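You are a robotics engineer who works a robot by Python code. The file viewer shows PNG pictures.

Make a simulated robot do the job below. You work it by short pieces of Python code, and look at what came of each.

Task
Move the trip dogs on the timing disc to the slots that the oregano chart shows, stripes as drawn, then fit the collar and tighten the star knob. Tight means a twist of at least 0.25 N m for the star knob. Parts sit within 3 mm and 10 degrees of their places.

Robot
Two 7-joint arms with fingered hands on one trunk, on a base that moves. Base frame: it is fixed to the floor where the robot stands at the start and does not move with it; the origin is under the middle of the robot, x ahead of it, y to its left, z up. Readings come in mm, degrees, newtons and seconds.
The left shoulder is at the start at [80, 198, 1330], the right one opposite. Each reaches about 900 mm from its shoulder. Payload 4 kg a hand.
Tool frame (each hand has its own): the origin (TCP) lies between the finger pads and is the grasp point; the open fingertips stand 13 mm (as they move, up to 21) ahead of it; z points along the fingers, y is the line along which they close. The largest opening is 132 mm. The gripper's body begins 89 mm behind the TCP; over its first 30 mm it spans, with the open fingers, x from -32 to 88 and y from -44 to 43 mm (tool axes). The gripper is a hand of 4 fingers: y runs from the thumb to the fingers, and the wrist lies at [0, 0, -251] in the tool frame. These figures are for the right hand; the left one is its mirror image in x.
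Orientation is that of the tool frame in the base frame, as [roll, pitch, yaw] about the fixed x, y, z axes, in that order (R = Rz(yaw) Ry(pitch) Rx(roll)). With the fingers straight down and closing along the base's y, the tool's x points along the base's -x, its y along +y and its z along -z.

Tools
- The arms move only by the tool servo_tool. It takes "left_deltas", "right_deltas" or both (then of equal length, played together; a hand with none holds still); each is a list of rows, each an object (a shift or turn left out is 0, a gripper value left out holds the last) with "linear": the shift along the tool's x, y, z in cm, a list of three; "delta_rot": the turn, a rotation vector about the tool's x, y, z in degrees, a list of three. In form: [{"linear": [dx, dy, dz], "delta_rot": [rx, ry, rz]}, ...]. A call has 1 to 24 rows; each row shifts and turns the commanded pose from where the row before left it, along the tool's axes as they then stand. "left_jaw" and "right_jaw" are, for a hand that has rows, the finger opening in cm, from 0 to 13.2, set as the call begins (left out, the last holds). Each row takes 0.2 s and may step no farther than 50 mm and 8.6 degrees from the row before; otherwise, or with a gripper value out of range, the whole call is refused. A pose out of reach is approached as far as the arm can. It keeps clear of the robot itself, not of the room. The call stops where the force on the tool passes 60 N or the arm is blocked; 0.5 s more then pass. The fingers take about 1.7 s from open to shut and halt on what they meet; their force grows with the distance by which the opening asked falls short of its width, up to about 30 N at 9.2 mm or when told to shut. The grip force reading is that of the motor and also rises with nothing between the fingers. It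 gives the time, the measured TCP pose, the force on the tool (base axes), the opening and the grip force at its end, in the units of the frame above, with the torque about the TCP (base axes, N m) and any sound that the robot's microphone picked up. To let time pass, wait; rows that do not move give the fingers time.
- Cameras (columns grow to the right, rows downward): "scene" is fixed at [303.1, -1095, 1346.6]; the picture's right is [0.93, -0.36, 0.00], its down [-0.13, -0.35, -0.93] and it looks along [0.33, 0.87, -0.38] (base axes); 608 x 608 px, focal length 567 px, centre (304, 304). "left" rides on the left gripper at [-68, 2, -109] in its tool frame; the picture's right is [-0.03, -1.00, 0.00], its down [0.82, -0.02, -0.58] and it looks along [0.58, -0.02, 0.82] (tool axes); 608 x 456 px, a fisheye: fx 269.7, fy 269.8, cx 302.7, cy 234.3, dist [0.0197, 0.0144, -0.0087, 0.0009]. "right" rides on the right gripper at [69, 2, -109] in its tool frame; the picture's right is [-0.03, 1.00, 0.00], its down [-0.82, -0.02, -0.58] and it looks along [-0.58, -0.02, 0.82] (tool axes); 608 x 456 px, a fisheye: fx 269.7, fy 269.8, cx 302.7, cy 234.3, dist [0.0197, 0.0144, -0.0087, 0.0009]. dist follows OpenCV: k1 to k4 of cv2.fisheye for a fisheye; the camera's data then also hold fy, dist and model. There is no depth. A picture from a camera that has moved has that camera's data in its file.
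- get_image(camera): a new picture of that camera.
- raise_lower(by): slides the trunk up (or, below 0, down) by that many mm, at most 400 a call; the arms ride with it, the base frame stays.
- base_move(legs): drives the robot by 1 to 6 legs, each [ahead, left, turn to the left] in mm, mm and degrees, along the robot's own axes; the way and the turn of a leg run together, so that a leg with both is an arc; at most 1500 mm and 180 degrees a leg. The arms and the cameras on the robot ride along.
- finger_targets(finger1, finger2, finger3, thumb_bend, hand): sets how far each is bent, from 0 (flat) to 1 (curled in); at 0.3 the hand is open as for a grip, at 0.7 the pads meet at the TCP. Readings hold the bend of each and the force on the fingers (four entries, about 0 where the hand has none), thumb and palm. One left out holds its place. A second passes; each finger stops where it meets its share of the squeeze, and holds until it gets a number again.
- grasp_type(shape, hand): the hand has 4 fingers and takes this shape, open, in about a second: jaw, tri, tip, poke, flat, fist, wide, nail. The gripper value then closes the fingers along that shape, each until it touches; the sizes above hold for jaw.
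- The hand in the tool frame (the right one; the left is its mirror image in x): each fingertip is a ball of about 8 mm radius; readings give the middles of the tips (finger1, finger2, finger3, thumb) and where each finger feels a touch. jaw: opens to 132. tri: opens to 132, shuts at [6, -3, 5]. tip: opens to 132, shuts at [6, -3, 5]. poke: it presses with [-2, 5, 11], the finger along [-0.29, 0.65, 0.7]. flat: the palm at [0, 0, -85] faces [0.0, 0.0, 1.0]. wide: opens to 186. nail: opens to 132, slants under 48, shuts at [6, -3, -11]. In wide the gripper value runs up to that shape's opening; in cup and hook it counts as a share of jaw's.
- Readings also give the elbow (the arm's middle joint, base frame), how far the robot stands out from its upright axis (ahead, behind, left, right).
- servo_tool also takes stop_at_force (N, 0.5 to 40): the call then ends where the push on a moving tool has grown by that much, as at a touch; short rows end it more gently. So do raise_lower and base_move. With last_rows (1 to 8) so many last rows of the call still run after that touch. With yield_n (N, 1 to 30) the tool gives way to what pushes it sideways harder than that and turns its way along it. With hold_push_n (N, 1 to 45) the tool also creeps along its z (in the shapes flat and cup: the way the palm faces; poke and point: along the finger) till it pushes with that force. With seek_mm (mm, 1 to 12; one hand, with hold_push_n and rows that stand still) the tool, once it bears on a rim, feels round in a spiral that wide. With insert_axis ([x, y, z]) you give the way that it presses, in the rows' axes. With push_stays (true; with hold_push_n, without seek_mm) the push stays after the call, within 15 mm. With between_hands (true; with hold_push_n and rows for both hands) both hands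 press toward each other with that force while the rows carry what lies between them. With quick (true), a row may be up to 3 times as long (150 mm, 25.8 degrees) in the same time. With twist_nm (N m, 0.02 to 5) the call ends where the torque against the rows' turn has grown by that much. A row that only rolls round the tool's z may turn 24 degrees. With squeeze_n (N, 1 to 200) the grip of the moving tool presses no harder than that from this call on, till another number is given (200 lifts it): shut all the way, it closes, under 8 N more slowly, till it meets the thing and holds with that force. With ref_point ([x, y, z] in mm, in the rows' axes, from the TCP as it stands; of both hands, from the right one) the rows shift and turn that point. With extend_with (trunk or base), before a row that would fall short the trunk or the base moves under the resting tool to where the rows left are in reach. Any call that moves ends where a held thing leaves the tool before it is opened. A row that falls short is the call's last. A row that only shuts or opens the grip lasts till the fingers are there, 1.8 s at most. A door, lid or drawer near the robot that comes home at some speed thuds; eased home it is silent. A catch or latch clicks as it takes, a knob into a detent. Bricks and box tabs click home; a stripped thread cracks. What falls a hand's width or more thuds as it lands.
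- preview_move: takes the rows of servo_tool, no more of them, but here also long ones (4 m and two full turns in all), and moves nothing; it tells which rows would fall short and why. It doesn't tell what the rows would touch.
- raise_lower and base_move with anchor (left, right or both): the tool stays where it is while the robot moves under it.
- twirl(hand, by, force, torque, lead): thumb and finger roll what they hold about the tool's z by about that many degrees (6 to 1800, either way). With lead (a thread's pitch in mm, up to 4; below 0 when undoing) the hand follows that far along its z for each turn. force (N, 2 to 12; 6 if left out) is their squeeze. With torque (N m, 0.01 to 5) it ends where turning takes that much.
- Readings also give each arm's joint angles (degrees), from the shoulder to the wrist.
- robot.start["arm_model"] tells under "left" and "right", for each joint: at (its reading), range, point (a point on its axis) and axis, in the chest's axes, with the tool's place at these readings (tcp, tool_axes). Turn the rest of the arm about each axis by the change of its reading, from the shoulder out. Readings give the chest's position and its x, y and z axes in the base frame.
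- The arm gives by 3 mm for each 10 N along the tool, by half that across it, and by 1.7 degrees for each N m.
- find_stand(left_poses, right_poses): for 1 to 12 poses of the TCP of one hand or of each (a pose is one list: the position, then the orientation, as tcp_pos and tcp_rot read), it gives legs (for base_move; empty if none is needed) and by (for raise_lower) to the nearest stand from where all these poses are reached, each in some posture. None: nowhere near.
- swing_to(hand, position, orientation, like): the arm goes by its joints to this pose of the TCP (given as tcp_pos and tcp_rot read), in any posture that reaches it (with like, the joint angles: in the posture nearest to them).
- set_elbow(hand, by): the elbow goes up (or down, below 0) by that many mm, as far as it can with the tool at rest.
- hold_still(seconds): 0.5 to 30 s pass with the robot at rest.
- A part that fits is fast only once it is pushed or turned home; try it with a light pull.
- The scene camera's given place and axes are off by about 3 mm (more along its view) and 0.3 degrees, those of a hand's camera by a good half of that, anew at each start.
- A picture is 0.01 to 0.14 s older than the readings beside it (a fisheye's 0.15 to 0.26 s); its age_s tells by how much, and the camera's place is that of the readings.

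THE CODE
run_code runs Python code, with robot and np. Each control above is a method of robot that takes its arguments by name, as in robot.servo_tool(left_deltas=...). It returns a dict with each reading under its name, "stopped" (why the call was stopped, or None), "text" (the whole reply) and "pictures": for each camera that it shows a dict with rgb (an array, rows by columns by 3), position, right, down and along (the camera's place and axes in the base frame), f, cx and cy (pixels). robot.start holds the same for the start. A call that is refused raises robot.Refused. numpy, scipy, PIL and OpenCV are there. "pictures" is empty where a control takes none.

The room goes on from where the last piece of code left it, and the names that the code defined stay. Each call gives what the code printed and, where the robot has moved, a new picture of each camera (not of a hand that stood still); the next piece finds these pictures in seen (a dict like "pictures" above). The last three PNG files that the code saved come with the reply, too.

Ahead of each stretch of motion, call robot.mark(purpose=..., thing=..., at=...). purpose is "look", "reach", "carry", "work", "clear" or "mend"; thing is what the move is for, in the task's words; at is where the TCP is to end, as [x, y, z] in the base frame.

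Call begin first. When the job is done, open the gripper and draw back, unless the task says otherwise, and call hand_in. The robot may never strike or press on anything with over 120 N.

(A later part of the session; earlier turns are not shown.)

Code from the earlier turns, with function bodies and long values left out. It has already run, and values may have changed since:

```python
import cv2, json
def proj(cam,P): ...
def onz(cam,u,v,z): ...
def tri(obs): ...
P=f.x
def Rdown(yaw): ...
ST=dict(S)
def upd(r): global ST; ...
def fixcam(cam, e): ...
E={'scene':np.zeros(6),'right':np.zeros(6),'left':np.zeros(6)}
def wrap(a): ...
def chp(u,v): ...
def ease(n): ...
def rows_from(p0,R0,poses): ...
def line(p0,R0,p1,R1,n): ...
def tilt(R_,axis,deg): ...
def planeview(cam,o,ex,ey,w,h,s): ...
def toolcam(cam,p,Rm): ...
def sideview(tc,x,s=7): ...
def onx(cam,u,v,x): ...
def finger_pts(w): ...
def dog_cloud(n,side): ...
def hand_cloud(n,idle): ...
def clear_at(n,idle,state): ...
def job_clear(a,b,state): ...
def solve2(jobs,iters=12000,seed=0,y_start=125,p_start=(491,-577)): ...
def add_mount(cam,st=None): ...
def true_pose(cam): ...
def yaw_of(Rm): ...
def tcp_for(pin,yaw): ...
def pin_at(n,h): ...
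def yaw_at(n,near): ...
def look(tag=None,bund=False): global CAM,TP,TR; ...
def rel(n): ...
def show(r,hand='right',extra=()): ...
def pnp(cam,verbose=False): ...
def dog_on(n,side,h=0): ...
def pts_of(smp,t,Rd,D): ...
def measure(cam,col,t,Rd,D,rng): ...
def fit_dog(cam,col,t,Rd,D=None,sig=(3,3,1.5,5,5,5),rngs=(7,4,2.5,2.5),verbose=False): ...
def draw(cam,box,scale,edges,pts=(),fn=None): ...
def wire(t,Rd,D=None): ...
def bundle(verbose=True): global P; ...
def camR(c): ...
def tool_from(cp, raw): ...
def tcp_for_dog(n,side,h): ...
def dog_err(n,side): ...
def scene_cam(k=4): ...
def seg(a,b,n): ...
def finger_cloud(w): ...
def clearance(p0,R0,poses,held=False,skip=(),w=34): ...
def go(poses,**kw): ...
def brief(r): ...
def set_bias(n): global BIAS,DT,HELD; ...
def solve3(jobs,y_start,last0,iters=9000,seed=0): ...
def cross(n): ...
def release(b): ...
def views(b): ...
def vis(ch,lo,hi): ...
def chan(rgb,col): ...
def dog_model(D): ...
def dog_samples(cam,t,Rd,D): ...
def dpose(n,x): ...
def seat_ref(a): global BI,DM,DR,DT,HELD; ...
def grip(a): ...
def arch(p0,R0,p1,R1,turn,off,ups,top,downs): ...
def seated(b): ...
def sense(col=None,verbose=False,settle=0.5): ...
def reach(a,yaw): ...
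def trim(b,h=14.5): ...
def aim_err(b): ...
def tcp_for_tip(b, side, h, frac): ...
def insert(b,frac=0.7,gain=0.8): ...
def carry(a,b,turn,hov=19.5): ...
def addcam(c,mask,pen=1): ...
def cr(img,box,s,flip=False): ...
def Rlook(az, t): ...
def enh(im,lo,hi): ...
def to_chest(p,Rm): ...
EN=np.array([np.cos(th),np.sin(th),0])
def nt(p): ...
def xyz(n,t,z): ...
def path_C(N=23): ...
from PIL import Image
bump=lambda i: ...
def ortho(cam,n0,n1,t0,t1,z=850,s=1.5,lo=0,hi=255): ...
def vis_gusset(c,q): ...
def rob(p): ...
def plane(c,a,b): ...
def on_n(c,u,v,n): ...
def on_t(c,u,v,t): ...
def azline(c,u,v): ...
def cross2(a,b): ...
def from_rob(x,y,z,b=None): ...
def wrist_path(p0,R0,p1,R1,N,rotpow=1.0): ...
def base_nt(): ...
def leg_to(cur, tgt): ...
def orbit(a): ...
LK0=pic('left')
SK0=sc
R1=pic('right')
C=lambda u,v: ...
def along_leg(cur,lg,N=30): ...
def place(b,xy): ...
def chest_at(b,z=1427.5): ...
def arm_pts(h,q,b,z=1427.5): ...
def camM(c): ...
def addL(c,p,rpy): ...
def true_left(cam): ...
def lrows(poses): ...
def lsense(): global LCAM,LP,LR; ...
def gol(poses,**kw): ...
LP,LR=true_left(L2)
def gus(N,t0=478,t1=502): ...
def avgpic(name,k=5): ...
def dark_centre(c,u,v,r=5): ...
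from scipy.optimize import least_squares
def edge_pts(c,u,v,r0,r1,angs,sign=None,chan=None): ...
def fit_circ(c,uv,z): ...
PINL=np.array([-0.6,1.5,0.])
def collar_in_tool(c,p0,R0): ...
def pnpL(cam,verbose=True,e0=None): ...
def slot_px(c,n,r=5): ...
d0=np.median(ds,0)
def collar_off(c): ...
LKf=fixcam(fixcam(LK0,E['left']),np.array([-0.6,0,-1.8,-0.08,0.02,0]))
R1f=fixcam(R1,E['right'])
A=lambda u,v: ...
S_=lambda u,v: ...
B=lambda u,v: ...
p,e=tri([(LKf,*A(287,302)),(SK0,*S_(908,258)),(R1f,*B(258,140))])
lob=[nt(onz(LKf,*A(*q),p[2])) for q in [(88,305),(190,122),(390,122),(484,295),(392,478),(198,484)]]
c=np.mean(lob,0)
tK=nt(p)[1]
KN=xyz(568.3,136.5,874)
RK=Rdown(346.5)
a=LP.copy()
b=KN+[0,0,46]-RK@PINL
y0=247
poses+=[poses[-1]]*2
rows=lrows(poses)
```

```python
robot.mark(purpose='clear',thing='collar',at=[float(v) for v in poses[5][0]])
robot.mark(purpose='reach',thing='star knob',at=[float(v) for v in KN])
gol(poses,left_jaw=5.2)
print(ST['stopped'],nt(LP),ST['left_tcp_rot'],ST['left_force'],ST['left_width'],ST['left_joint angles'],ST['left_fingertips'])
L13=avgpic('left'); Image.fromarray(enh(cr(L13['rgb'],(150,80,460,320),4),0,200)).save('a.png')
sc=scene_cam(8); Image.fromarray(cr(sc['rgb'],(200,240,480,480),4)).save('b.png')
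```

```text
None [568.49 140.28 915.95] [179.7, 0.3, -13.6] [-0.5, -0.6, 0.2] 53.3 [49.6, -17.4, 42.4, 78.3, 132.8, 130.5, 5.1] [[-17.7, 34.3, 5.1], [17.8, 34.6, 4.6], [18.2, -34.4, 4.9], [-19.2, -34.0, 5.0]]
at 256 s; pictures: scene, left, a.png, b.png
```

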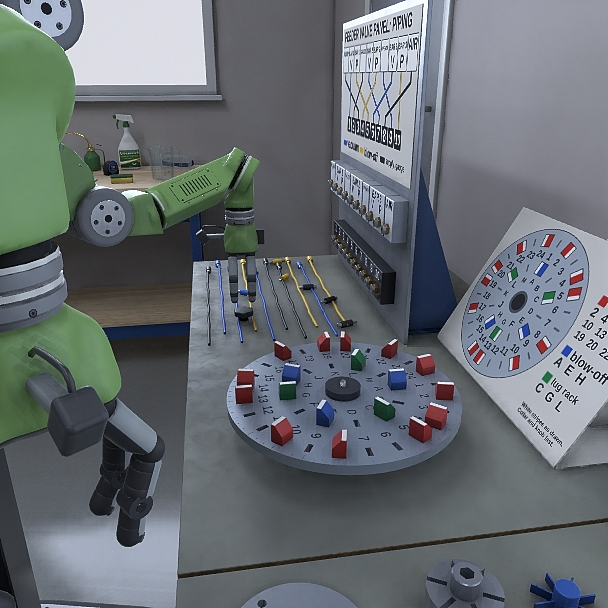

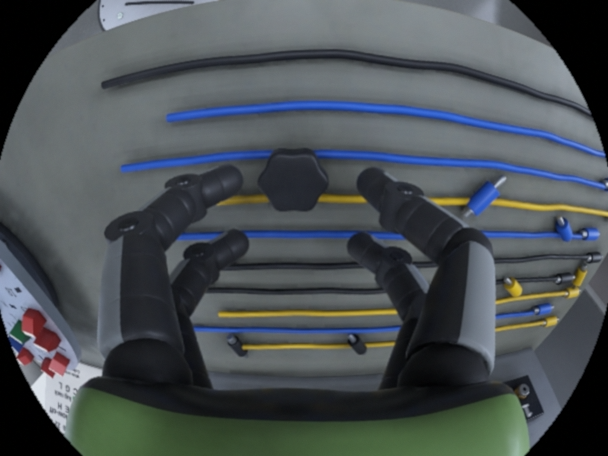

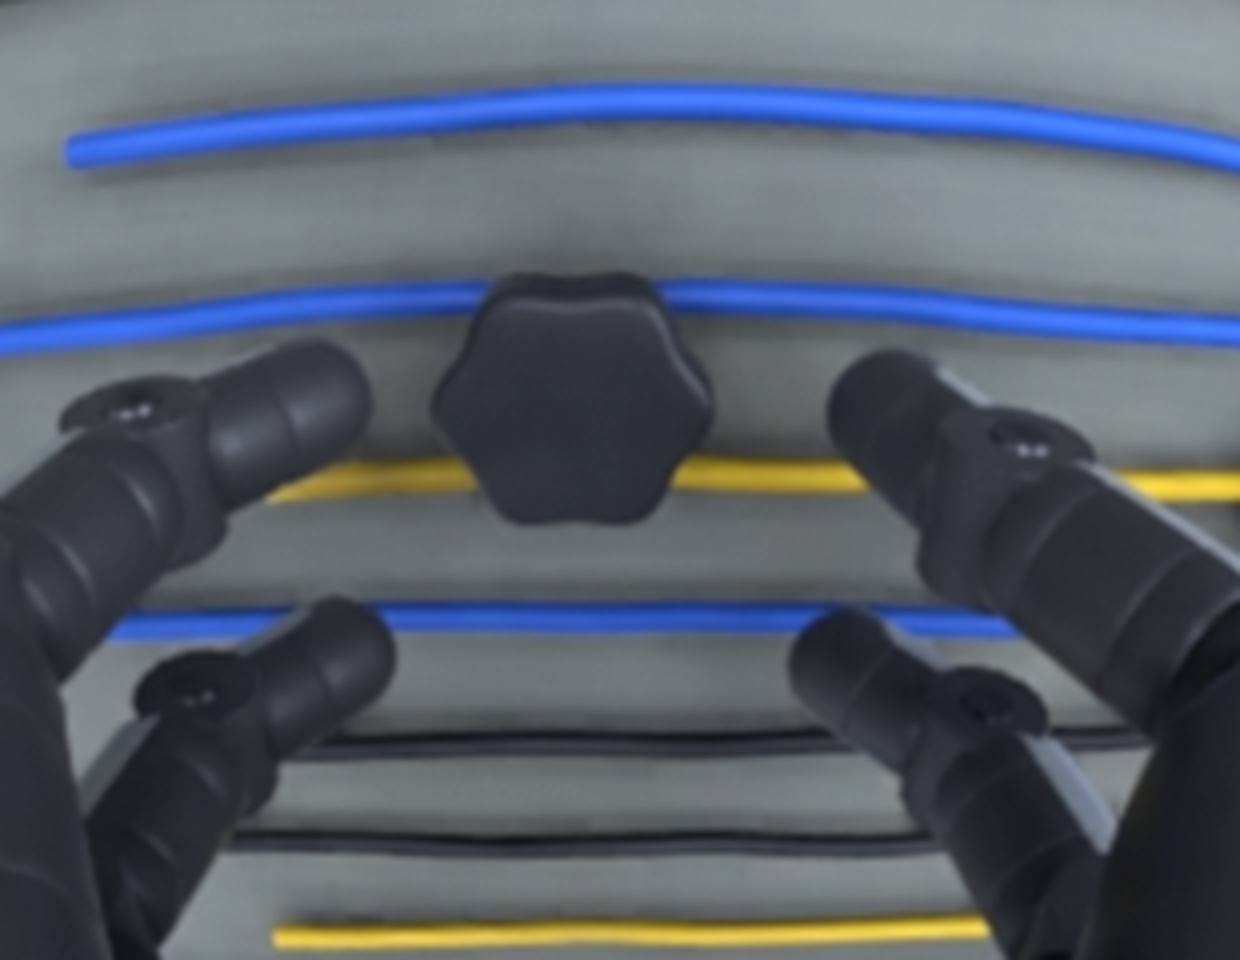

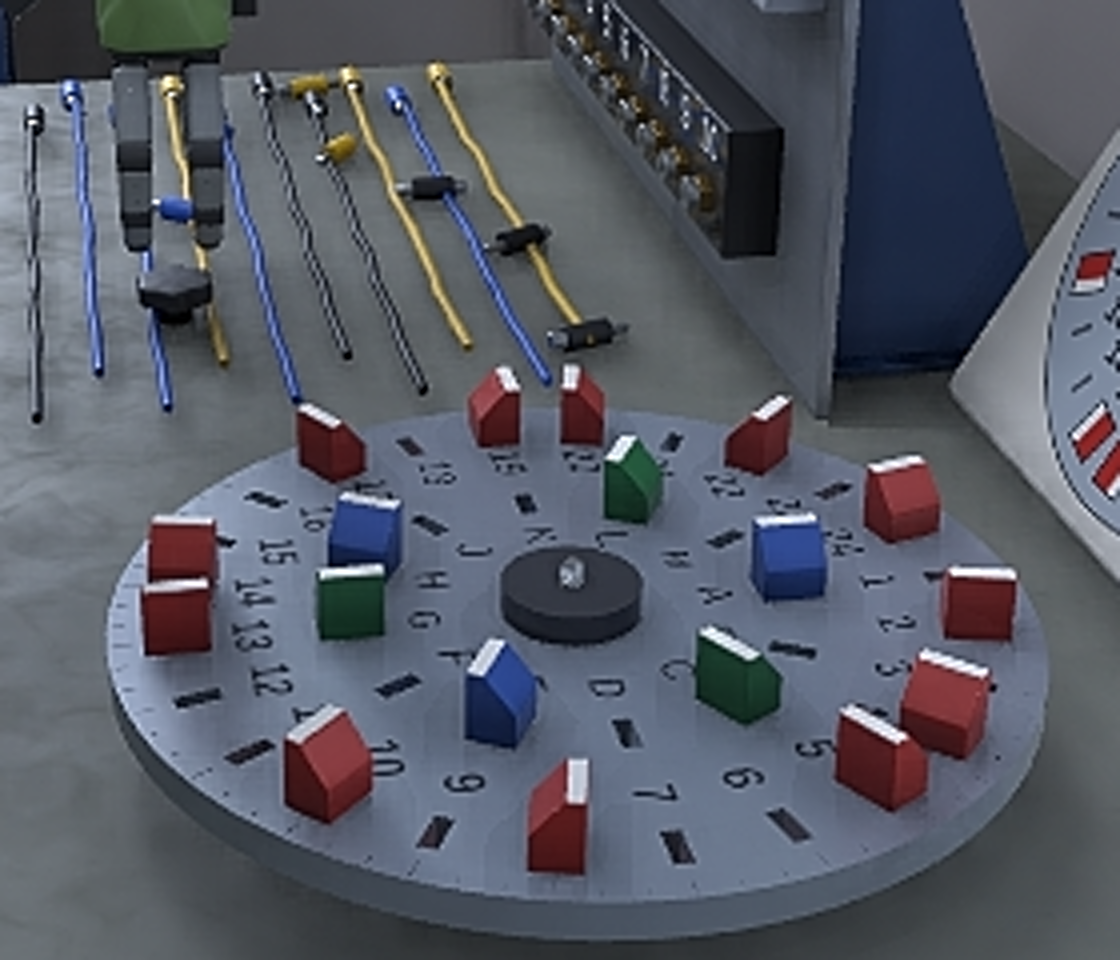

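```python
Z=lambda u,v:(150+u/4-.5,80+v/4-.5)
def star(x,th): # x: cx,cy,z,phase,R0,amp
    r=x[4]+x[5]*np.cos(6*(th-x[3])); return np.stack([x[0]+r*np.cos(th),x[1]+r*np.sin(th),x[2]+0*th],-1)
def star_res(x,c,uv,dz=0):
    W=np.array([onz(c,*q,x[2]+dz) for q in uv]); d=W[:,:2]-x[:2]; th=np.arctan2(d[:,1],d[:,0])
    return np.hypot(*d.T)-(x[4]+x[5]*np.cos(6*(th-x[3])))
u0,v0=Z(574,412)
e13=edge_pts(L13,u0,v0,20,42,range(0,181,5),1)
e13b=edge_pts(L13,u0,v0,27,42,range(240,301,5),1)
u1,v1=A(287,302); eK=edge_pts(LK0,u1,v1,14,24,list(range(60,250,6)),1)
x0=np.array([*KN[:2],874,np.radians(76.5),20.6,1.5])
f=least_squares(lambda x:np.r_[star_res(x,L13,e13),0.5*star_res(x,LK0,eK),(x[2]-874)*0.3],x0,loss='soft_l1',f_scale=.3); KX=f.x
print(nt(KX[:3]),np.degrees(KX[3]),KX[4:],np.std(f.fun))
for dz in (-8,-9,-10,-11,-12): print(dz,star_res(KX,L13,e13b,dz).mean().round(2))
th=np.radians(np.arange(0,361,4.)); S3=star(KX,th); S4=S3-[0,0,10]
im=draw(L13,(240,130,350,230),10,list(zip(S3[:-1],S3[1:]))+list(zip(S4[:-1],S4[1:])),list(e13)+list(e13b),'a.png')
print('in tool',LR.T@(KX[:3]-LP))
```

```text
[567.76 134.46 874.64] 77.24281521960015 [20.16  1.38] 1.1556332882387748
-8 0.71
-9 0.42
-10 0.13
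-11 -0.15
-12 -0.44
in tool [-0.36  5.63 41.35]
at 256 s; pictures: a.png
```

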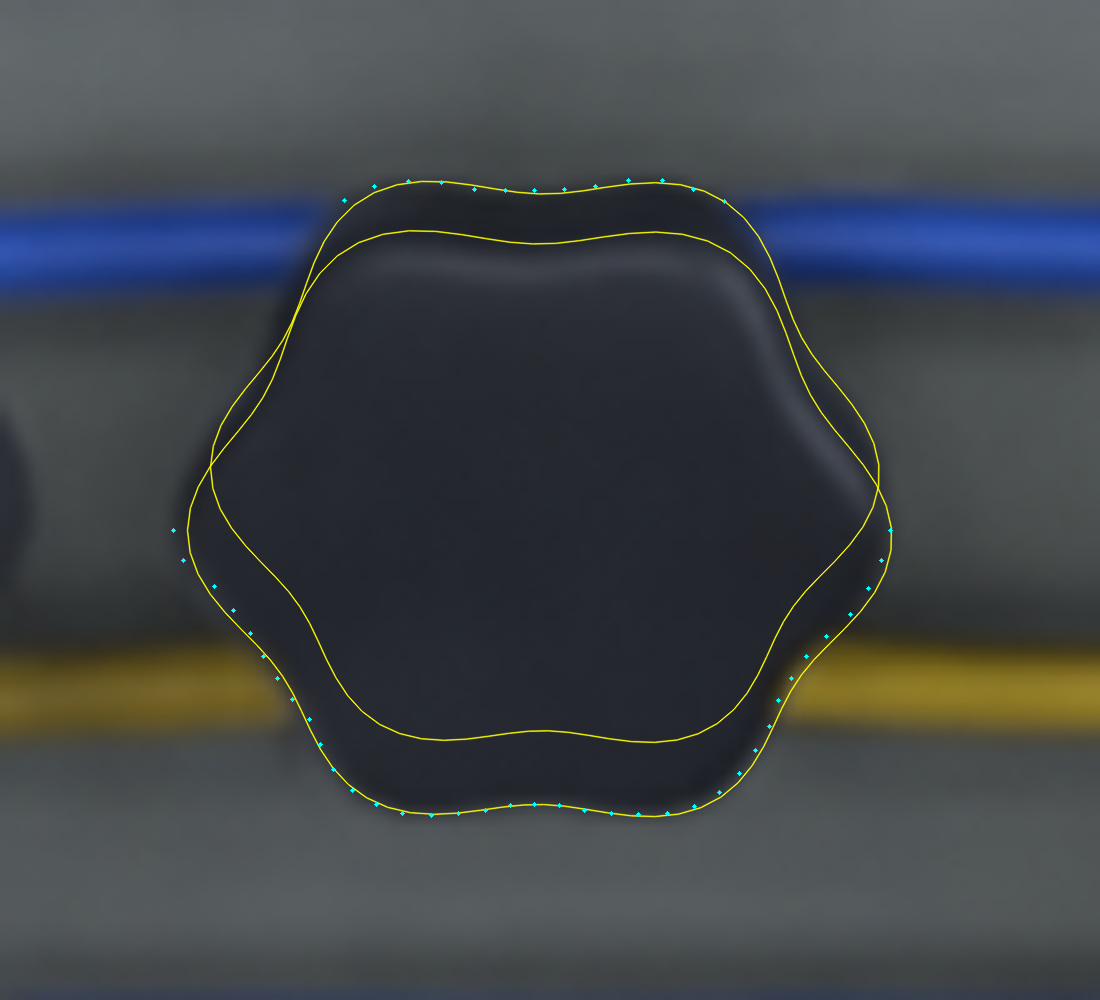

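```python
RK=Rdown(347.2); pG=xyz(567.8,134.2,875.5)-RK@PINL
a=LP.copy(); poses=[(a+(pG-a)*np.array([min(1,2*s),min(1,2*s),s]),RK) for s in (0.25,0.55,0.8,0.95,1.0,1.0,1.0)]
robot.mark(purpose='reach',thing='star knob',at=[float(v) for v in pG])
gol(poses,stop_at_force=4)
print(ST['stopped'],nt(LP),nt(pG),ST['left_force'],ST['left_finger forces'])
L14=avgpic('left')
u0,v0=proj(L14,KX[:3]); e14=edge_pts(L14,u0,v0,26,52,range(0,181,5),1)
f=least_squares(lambda x:star_res(np.r_[x[:2],KX[2],x[2],KX[4:]],L14,e14),[*KX[:2],KX[3]],loss='soft_l1',f_scale=.3)
print('in tool',LR.T@(np.r_[f.x[:2],KX[2]]-LP),np.degrees(f.x[2]))
S3=star(np.r_[f.x[:2],KX[2],f.x[2],KX[4:]],th)
im=draw(L14,(200,140,400,290),6,list(zip(S3[:-1],S3[1:])),list(e14),'a.png')
```

```text
None [569.69 134.39 877.51] [568.43 135.69 875.5 ] [0.2, 0.4, 0.4] [0.0, 0.0, 0.1, 0.0, 0.0, 0.0]
in tool [-1.63  1.15  2.87] 78.29834940914584
at 259 s; pictures: scene, left, a.png
```

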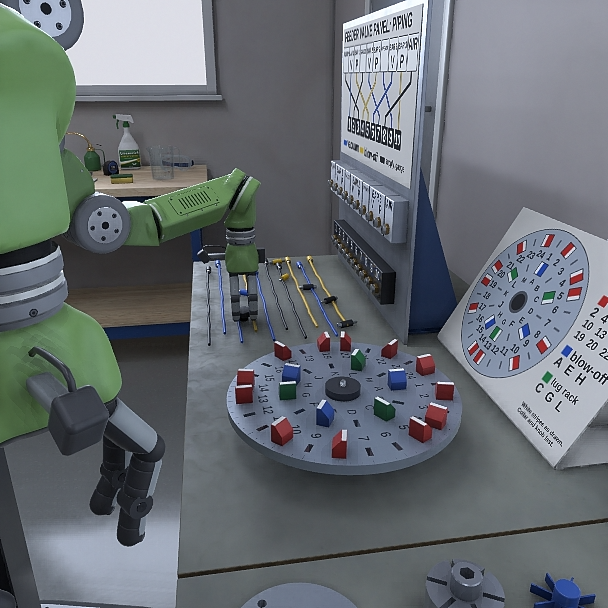

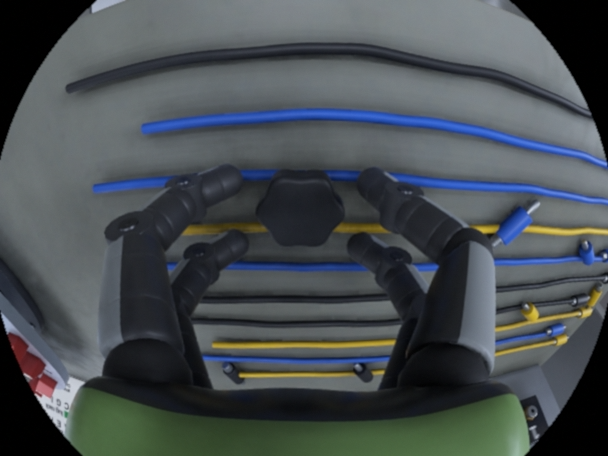

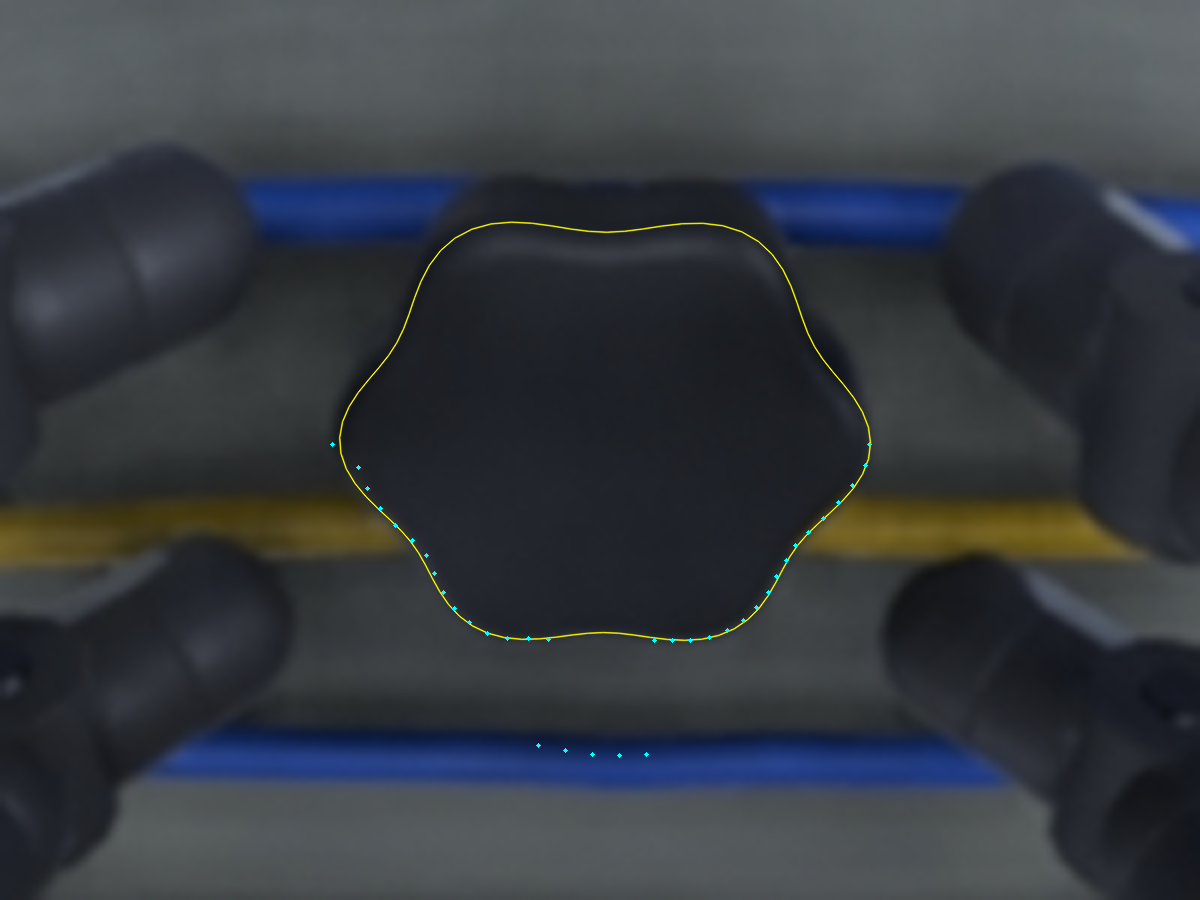

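```python
upd(robot.servo_tool(left_deltas=[{'linear':[-0.10,-0.03,0.19],'delta_rot':[0,0,-0.6]}]+[{'linear':[0,0,0]}]*7,left_jaw=0,squeeze_n=12))
lsense()
for k in ['left_force','left_ft_torque','left_width','left_grasp_force','left_finger forces','left_fingertips','left_touch','left_bend']: print(k,ST[k])
print(nt(LP))
L15=avgpic('left'); Image.fromarray(enh(cr(L15['rgb'],(200,140,400,290),6),0,150)).save('a.png')
sc=scene_cam(8); Image.fromarray(enh(cr(sc['rgb'],(213,280,273,335),15),0,170)).save('b.png')
```

```text
left_force [-0.6, -1.2, -0.8]
left_ft_torque [0.02, -0.02, -0.01]
left_width 19.4
left_grasp_force 12.4
left_finger forces [12.2, 8.0, 13.0, 0.1, 8.0, 0.1]
left_fingertips [[-18.4, 14.1, 4.1], [17.3, 10.3, 1.3], [17.9, -14.7, 3.9], [-18.5, -14.1, 2.5]]
left_touch [[-14.6, 11.3, 4.3], [14.5, 8.4, 4.0], [15.0, -14.4, 5.4], [-16.1, -14.6, 6.0]]
left_bend [0.67, 0.7, 0.67, 0.64]
[568.37 135.25 873.53]
at 261 s; pictures: scene, left, a.png, b.png
```

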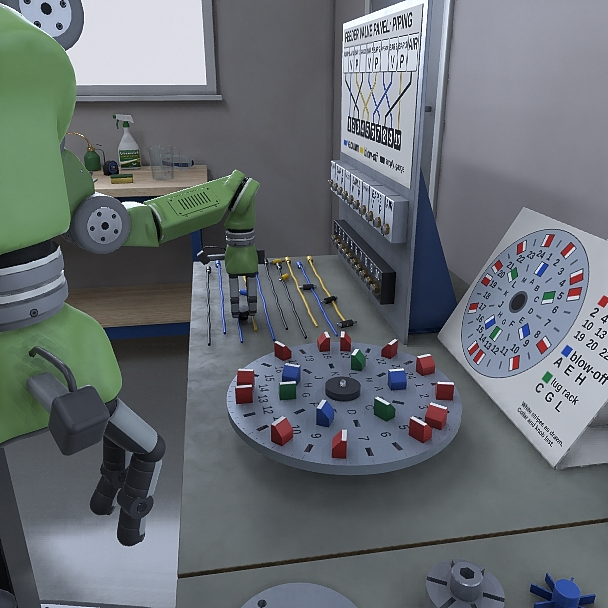

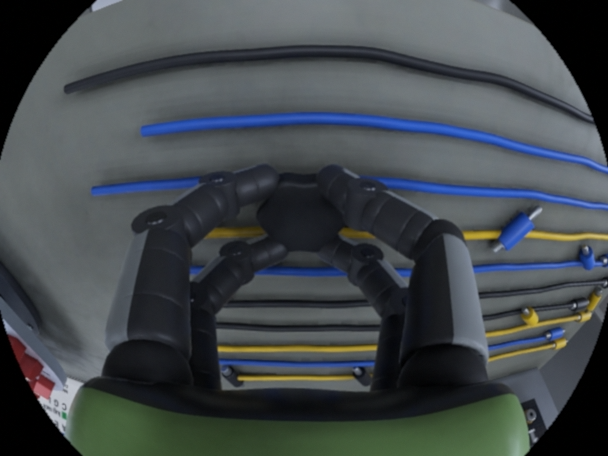

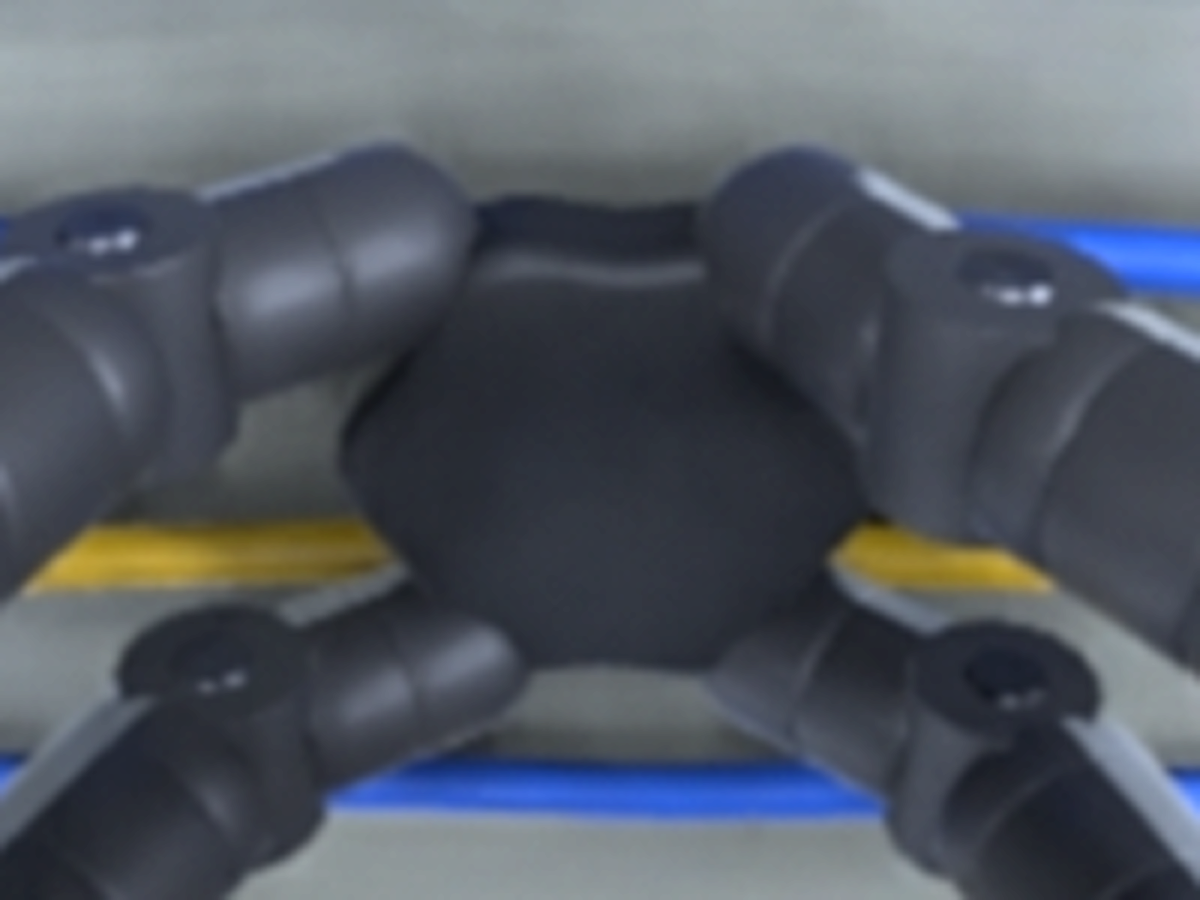

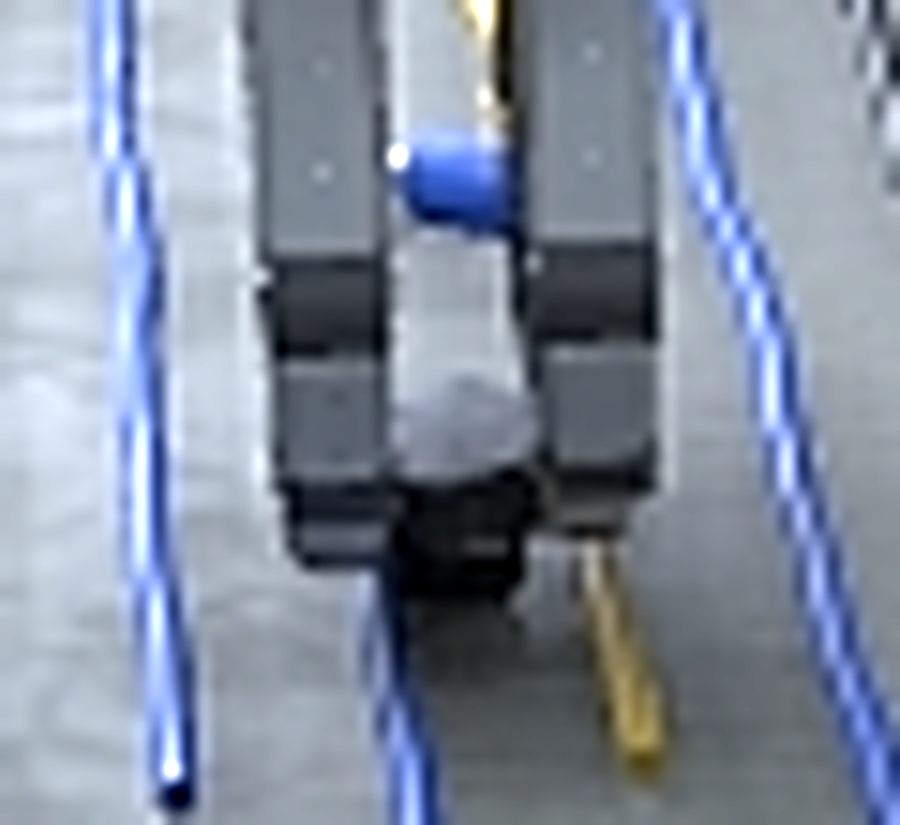

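```python
a=LP.copy(); RS=Rdown(425); b=np.array([P[0],P[1],975.])-RS@np.array([-0.6,0.8,0])
y0=347.6
poses=[(a+[0,0,6],LR),(a+[0,0,20],LR),(a+[0,0,42],Rdown(y0+2))]
for s in ease(14):
    q=a+(b-a)*s**1.15; q[2]=a[2]+42+(b[2]-a[2]-42)*(1-(1-s)**3)+32*np.sin(np.pi*s**0.9)
    poses.append((q,Rdown(y0+2+(425-y0-2)*s)))
poses+=[poses[-1]]*3
print([(round(np.hypot(*(p[:2]-P[:2]))),round(p[2])) for p,_ in poses])
robot.mark(purpose='carry',thing='star knob',at=[float(b[0]),float(b[1]),955.0])
gol(poses)
for k in ['stopped','left_force','left_width','left_finger forces','left_fingertips','left_touch','left_joint angles']: print(k,ST[k])
print(LP)
L16=avgpic('left'); CL,ob,e=pnpL(L16)
Image.fromarray(enh(cr(L16['rgb'],(200,130,400,290),6),0,200)).save('a.png')
sc=scene_cam(8); Image.fromarray(enh(cr(sc['rgb'],(302,325,382,405),12),0,200)).save('b.png')
```

```text
[(455, 880), (455, 894), (455, 916), (443, 928), (416, 948), (386, 965), (354, 978), (321, 988), (286, 995), (250, 999), (214, 1001), (177, 999), (139, 996), (101, 991), (62, 985), (23, 979), (1, 975), (1, 975), (1, 975), (1, 975)]
stopped None
left_force [0.5, 0.5, -0.9]
left_width 15.7
left_finger forces [16.3, 10.0, 16.9, 0.1, 9.5, 0.1]
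left_fingertips [[-18.4, 14.1, 4.1], [18.0, 10.3, 3.5], [17.9, -14.7, 3.9], [-19.2, -13.0, 2.9]]
left_touch [[-14.2, 10.6, 4.0], [15.0, 8.1, 3.4], [15.7, -13.6, 5.3], [-16.1, -12.7, 6.1]]
left_joint angles [-15.9, 13.6, 24.1, 72.0, 125.3, 140.7, 142.0]
[ 613.86 -433.94  973.91]
pnp [1, 3, 11, 12, 21, 'B', 'D', 'F', 'M'] corr [ 1.4   0.87 -3.11 -0.05  0.   -0.04] rms 0.16
at 266 s; pictures: scene, left, a.png, b.png
```

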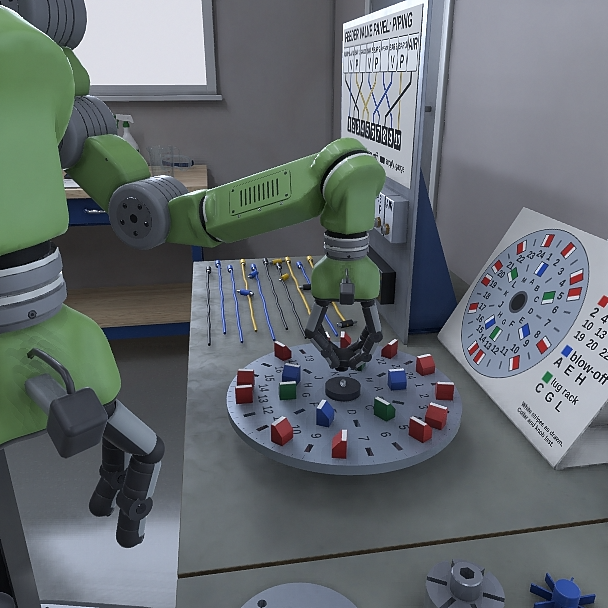

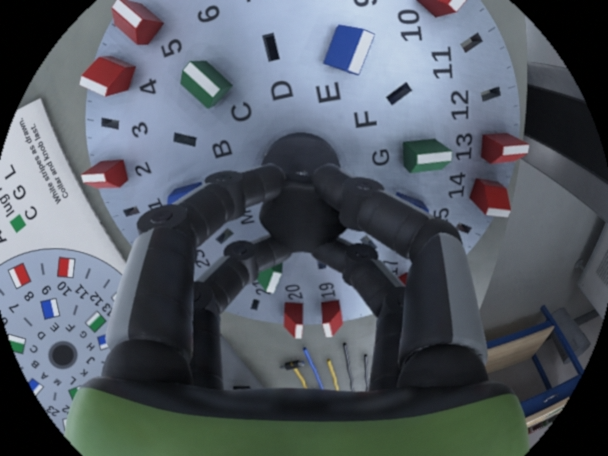

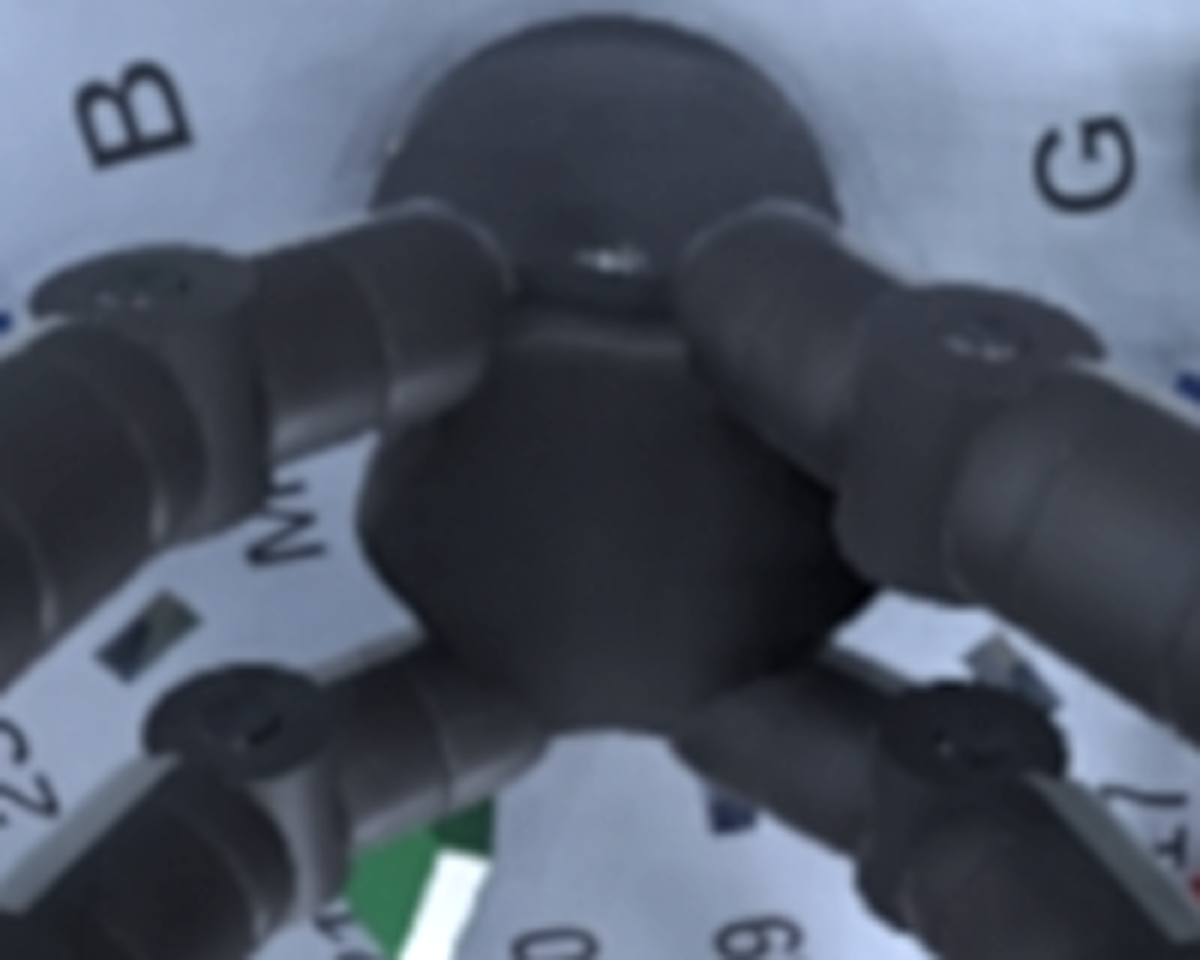

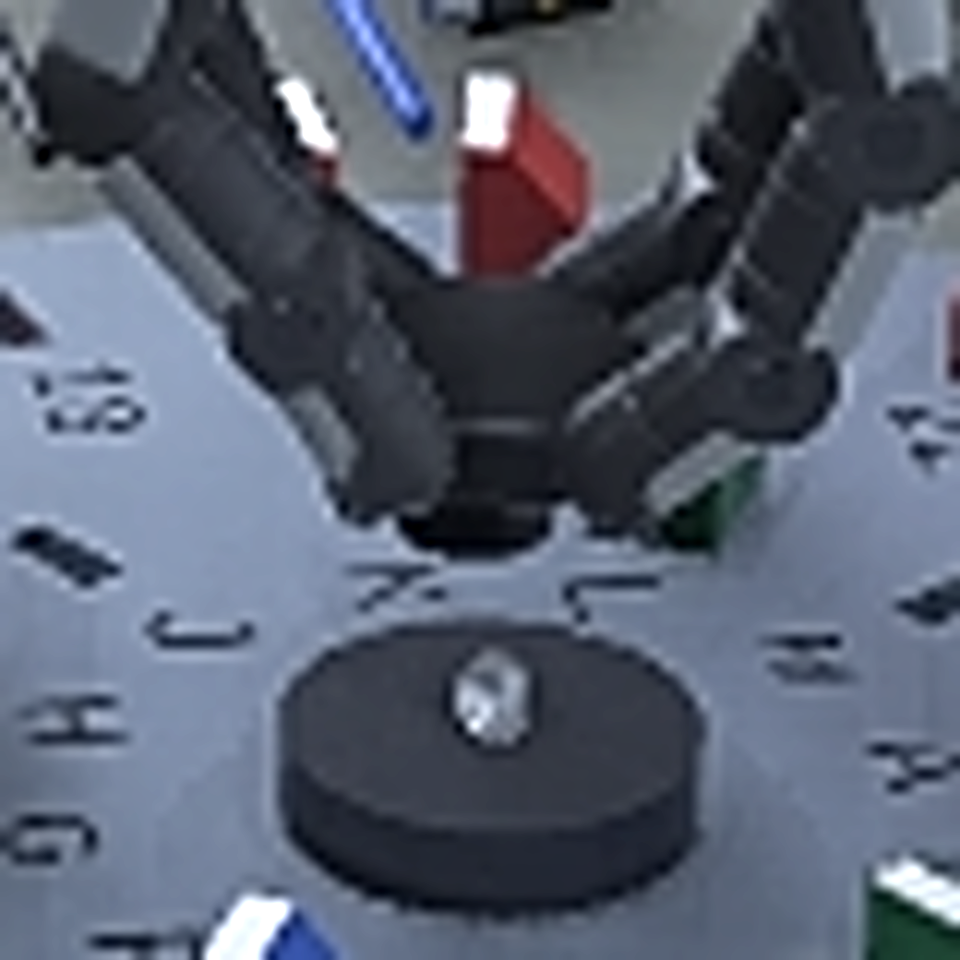

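```python
def knob_outline(c0,ax,ph):
    # c0: hub bottom centre, ax: unit axis (up)
    e1=np.cross([0,1,0],ax); e1/=np.linalg.norm(e1); e2=np.cross(ax,e1)
    def ring(r,h,t=th): return c0+h*ax+np.outer(r*np.cos(t),e1)+np.outer(r*np.sin(t),e2)
    rs=KX[4]+KX[5]*np.cos(6*(th-ph))
    return ring(rs,23.1),ring(rs,12.5),ring(10+0*th,0.3),ring(10+0*th,12)
def sd(uv,poly):
    return np.array([cv2.pointPolygonTest(poly.astype(np.float32).reshape(-1,1,2)*100,(float(q[0]*100),float(q[1]*100)),True)/100 for q in uv])
Q=lambda u,v:(200+u/6-.5,130+v/6-.5); Sx=lambda u,v:(302+u/12-.5,325+v/12-.5)
u0,v0=302,215
eL=np.vstack([edge_pts(L16,u0,v0,33,50,range(156,191,4),1),edge_pts(L16,u0,v0,30,42,range(80,101,4),1),edge_pts(L16,u0,v0,36,50,range(14,27,4),1)])
hs0=Sx(475,520); eS=edge_pts(sc,*hs0,1.5,9,range(5,176,12),1); eT=np.array([Sx(470,281),Sx(500,280),Sx(530,281)])
def kres(x,c=CL,eL=eL,eS=eS,eT=eT):
    ax=np.array([x[3],x[4],1.]); ax/=np.linalg.norm(ax); T,Bt,H0,H1=knob_outline(x[:3],ax,x[5])
    return np.r_[sd(eL,proj(c,T))/0.4,sd(eS-d0,proj(sc,H0))/0.3,sd(eT-d0,proj(sc,T))/0.4,x[3:5]/0.06]
x0=np.r_[P[0]-1,P[1],952,0,0,np.radians(65-90)]
f=least_squares(kres,x0,loss='soft_l1',diff_step=None,x_scale=[1,1,1,.02,.02,.02],jac=lambda x:np.array([(kres(x+d)-kres(x-d))/(2*d.sum()) for d in np.diag([.1,.1,.1,.004,.004,.004])]).T)
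x=f.x; print('hub bottom-P',nt(x[:3]-P[:3]),'tilt n,t deg',np.degrees(nt(np.r_[x[3:5],0])[:2]),np.degrees(x[5]),np.std(f.fun))
ax=np.array([x[3],x[4],1.]); ax/=np.linalg.norm(ax); O=knob_outline(x[:3],ax,x[5]); ed=[e_ for o in O[:3] for e_ in zip(o[:-1],o[1:])]
draw(CL,(230,150,380,270),8,ed,list(eL),'a.png'); draw(sc,(317,335,367,395),18,ed,list(eS)+list(eT),'b.png'); KP=x
```

```text
hub bottom-P [-3.1   1.17 39.25] tilt n,t deg [ 0.2 -2.9] -26.687480230794538 1.9938528615414406
at 266 s; pictures: a.png, b.png
```

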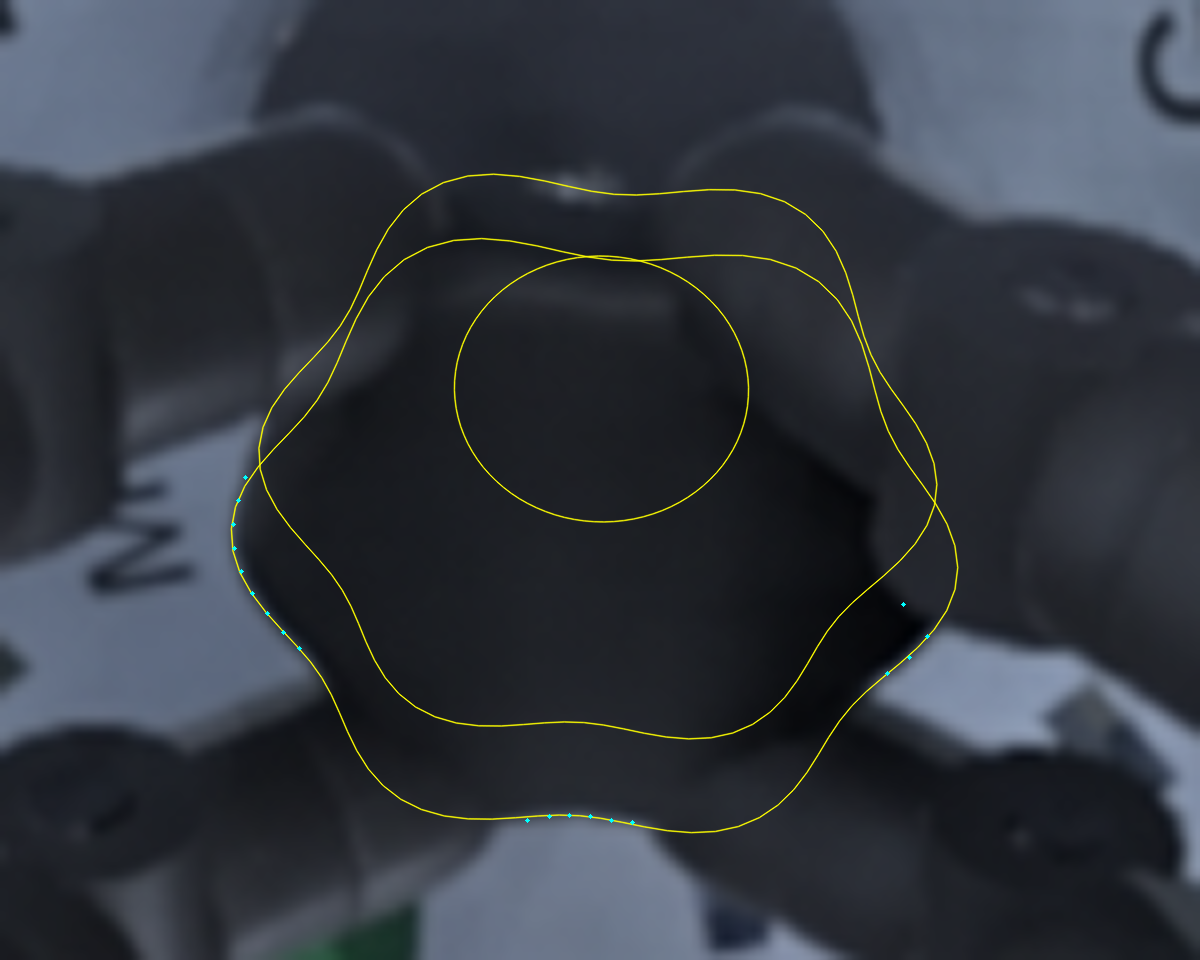

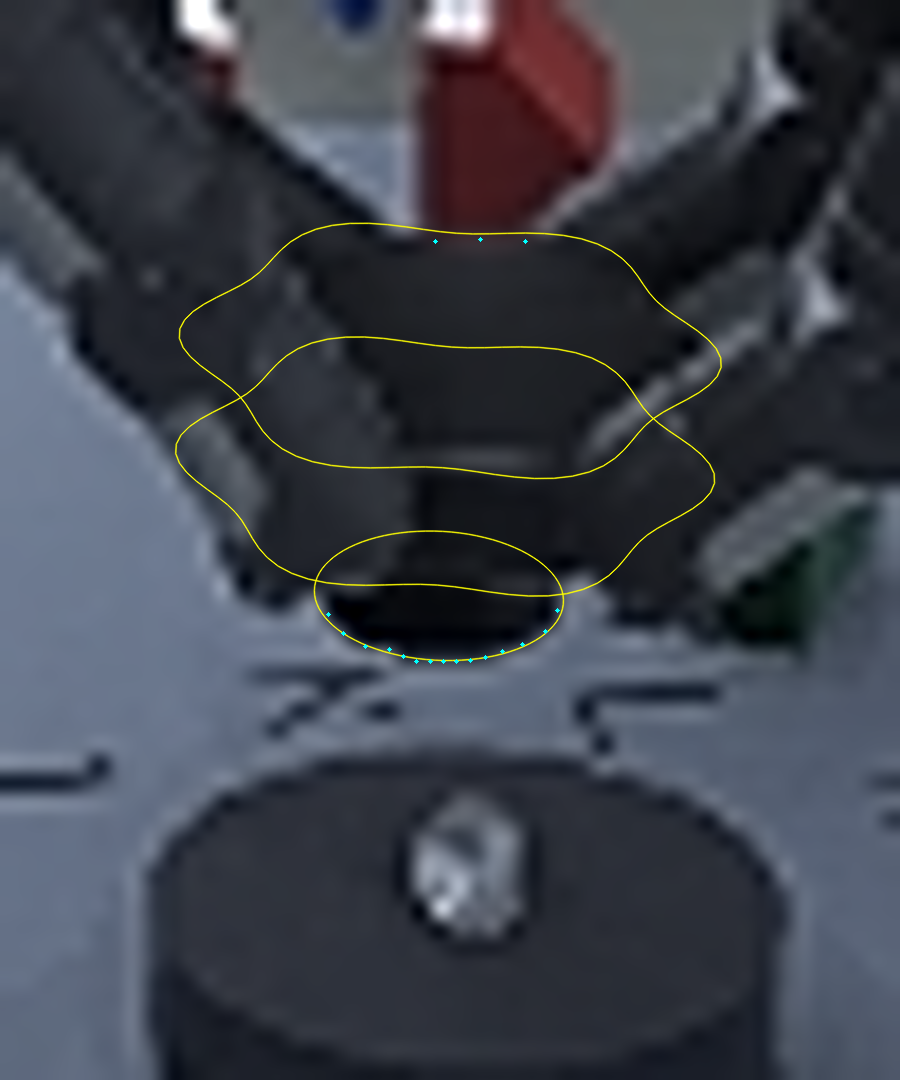

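```python
zt=CL['position'][2]-(L15['position'][2]-KX[2]); print(zt-P[2])
for dz in (-1,0,1):
    f=least_squares(lambda x:star_res(np.r_[x[:2],zt+dz,x[2],KX[4:]],CL,eL),[*KP[:2],KP[5]],loss='soft_l1',f_scale=.2)
    c2=f.x[:2]
    g=least_squares(lambda y:sd(eS-d0,proj(sc,np.r_[c2+y[0]*EN[:2],y[1]]+np.c_[10*np.cos(th),10*np.sin(th),0*th])),[0.1,954.],diff_step=None,jac=lambda y:np.array([(sd(eS-d0,proj(sc,np.r_[c2+(y+d)[0]*EN[:2],(y+d)[1]]+np.c_[10*np.cos(th),10*np.sin(th),0*th]))-sd(eS-d0,proj(sc,np.r_[c2+(y-d)[0]*EN[:2],(y-d)[1]]+np.c_[10*np.cos(th),10*np.sin(th),0*th])))/.2 for d in np.eye(2)*.1]).T)
    print(dz,'top centre-P',nt(np.r_[c2-P[:2],0])[:2],'scene: extra n',round(g.x[0],2),'hub bottom',round(g.x[1]-P[2],2),'height',round(zt+dz-g.x[1],2))
    if dz==0: KC=np.r_[c2,zt]
# where the tool's true axis is, by the PnP pose
dR=camM(CL)@camM(L16).T; ax_=CL['position']+dR@(LP+LR@PINL-L16['position']); print('tool axis-P',nt(ax_-P[:3]))
print('knob in raw tool',LR.T@(L16['position']+dR.T@(KC-CL['position'])-LP))
```

```text
61.54414819699514
-1 top centre-P [-2.3  1.8] scene: extra n -0.35 hub bottom 38.86 height 21.69
0 top centre-P [-2.62  1.04] scene: extra n -0.21 hub bottom 39.28 height 22.26
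1 top centre-P [-2.96  0.31] scene: extra n -0.05 hub bottom 39.69 height 22.85
tool axis-P [-0.9   0.28 60.86]
knob in raw tool [-0.24 -0.34 -0.71]
at 266 s; pictures: none, as the robot has not moved
```

```python
KTOP=camM(CL).T@(KC+xyz(-0.12,-0.25,0.3)-CL['position'])
def knob_off(c):
    CL,ob,e=pnpL(c); zt=(CL['position']+camM(CL)@KTOP)[2]
    eL=np.vstack([edge_pts(c,302,215,33,50,range(156,191,4),1),edge_pts(c,302,215,30,42,range(80,101,4),1),edge_pts(c,302,215,39,50,range(18,27,4),1)])
    ph=np.arctan2(LR[1,1],LR[0,1])
    f=least_squares(lambda x:star_res(np.r_[x[:2],zt,x[2],KX[4:]],CL,eL),[*P[:2],ph],loss='soft_l1',f_scale=.2)
    return np.r_[f.x[:2],zt]-P[:3],CL['position']+camM(CL)@KTOP-P[:3],CL
tgt=LP+xyz(2.8,-0.8,-17.3)
poses=[(LP+(tgt-LP)*np.array([s2,s2,s]),LR) for s,s2 in ((.45,.7),(.85,1),(1,1),(1,1),(1,1))]
gol(poses)
L17=avgpic('left'); o1,o2,CL=knob_off(L17); print('off',nt(o1),nt(o2),ST['left_force'],LP)
sc=scene_cam(8)
O=knob_outline(P[:3]+o2-[0,0,22.6],np.array([0,0,1.]),KP[5]); ed=[e_ for o in (O[0],O[2]) for e_ in zip(o[:-1],o[1:])]
draw(sc,(317,345,367,405),18,ed,[],'b.png');
```

```text
pnp [1, 3, 11, 12, 15, 21, 'B', 'D', 'F', 'K'] corr [ 0.4   0.36  0.02 -0.16  0.   -0.03] rms 0.16
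off [ 0.65  0.98 44.12] [ 0.72  0.83 44.12] [-1.1, 0.7, -0.4] [ 615.71 -435.68  958.89]
at 267 s; pictures: scene, left, b.png
```

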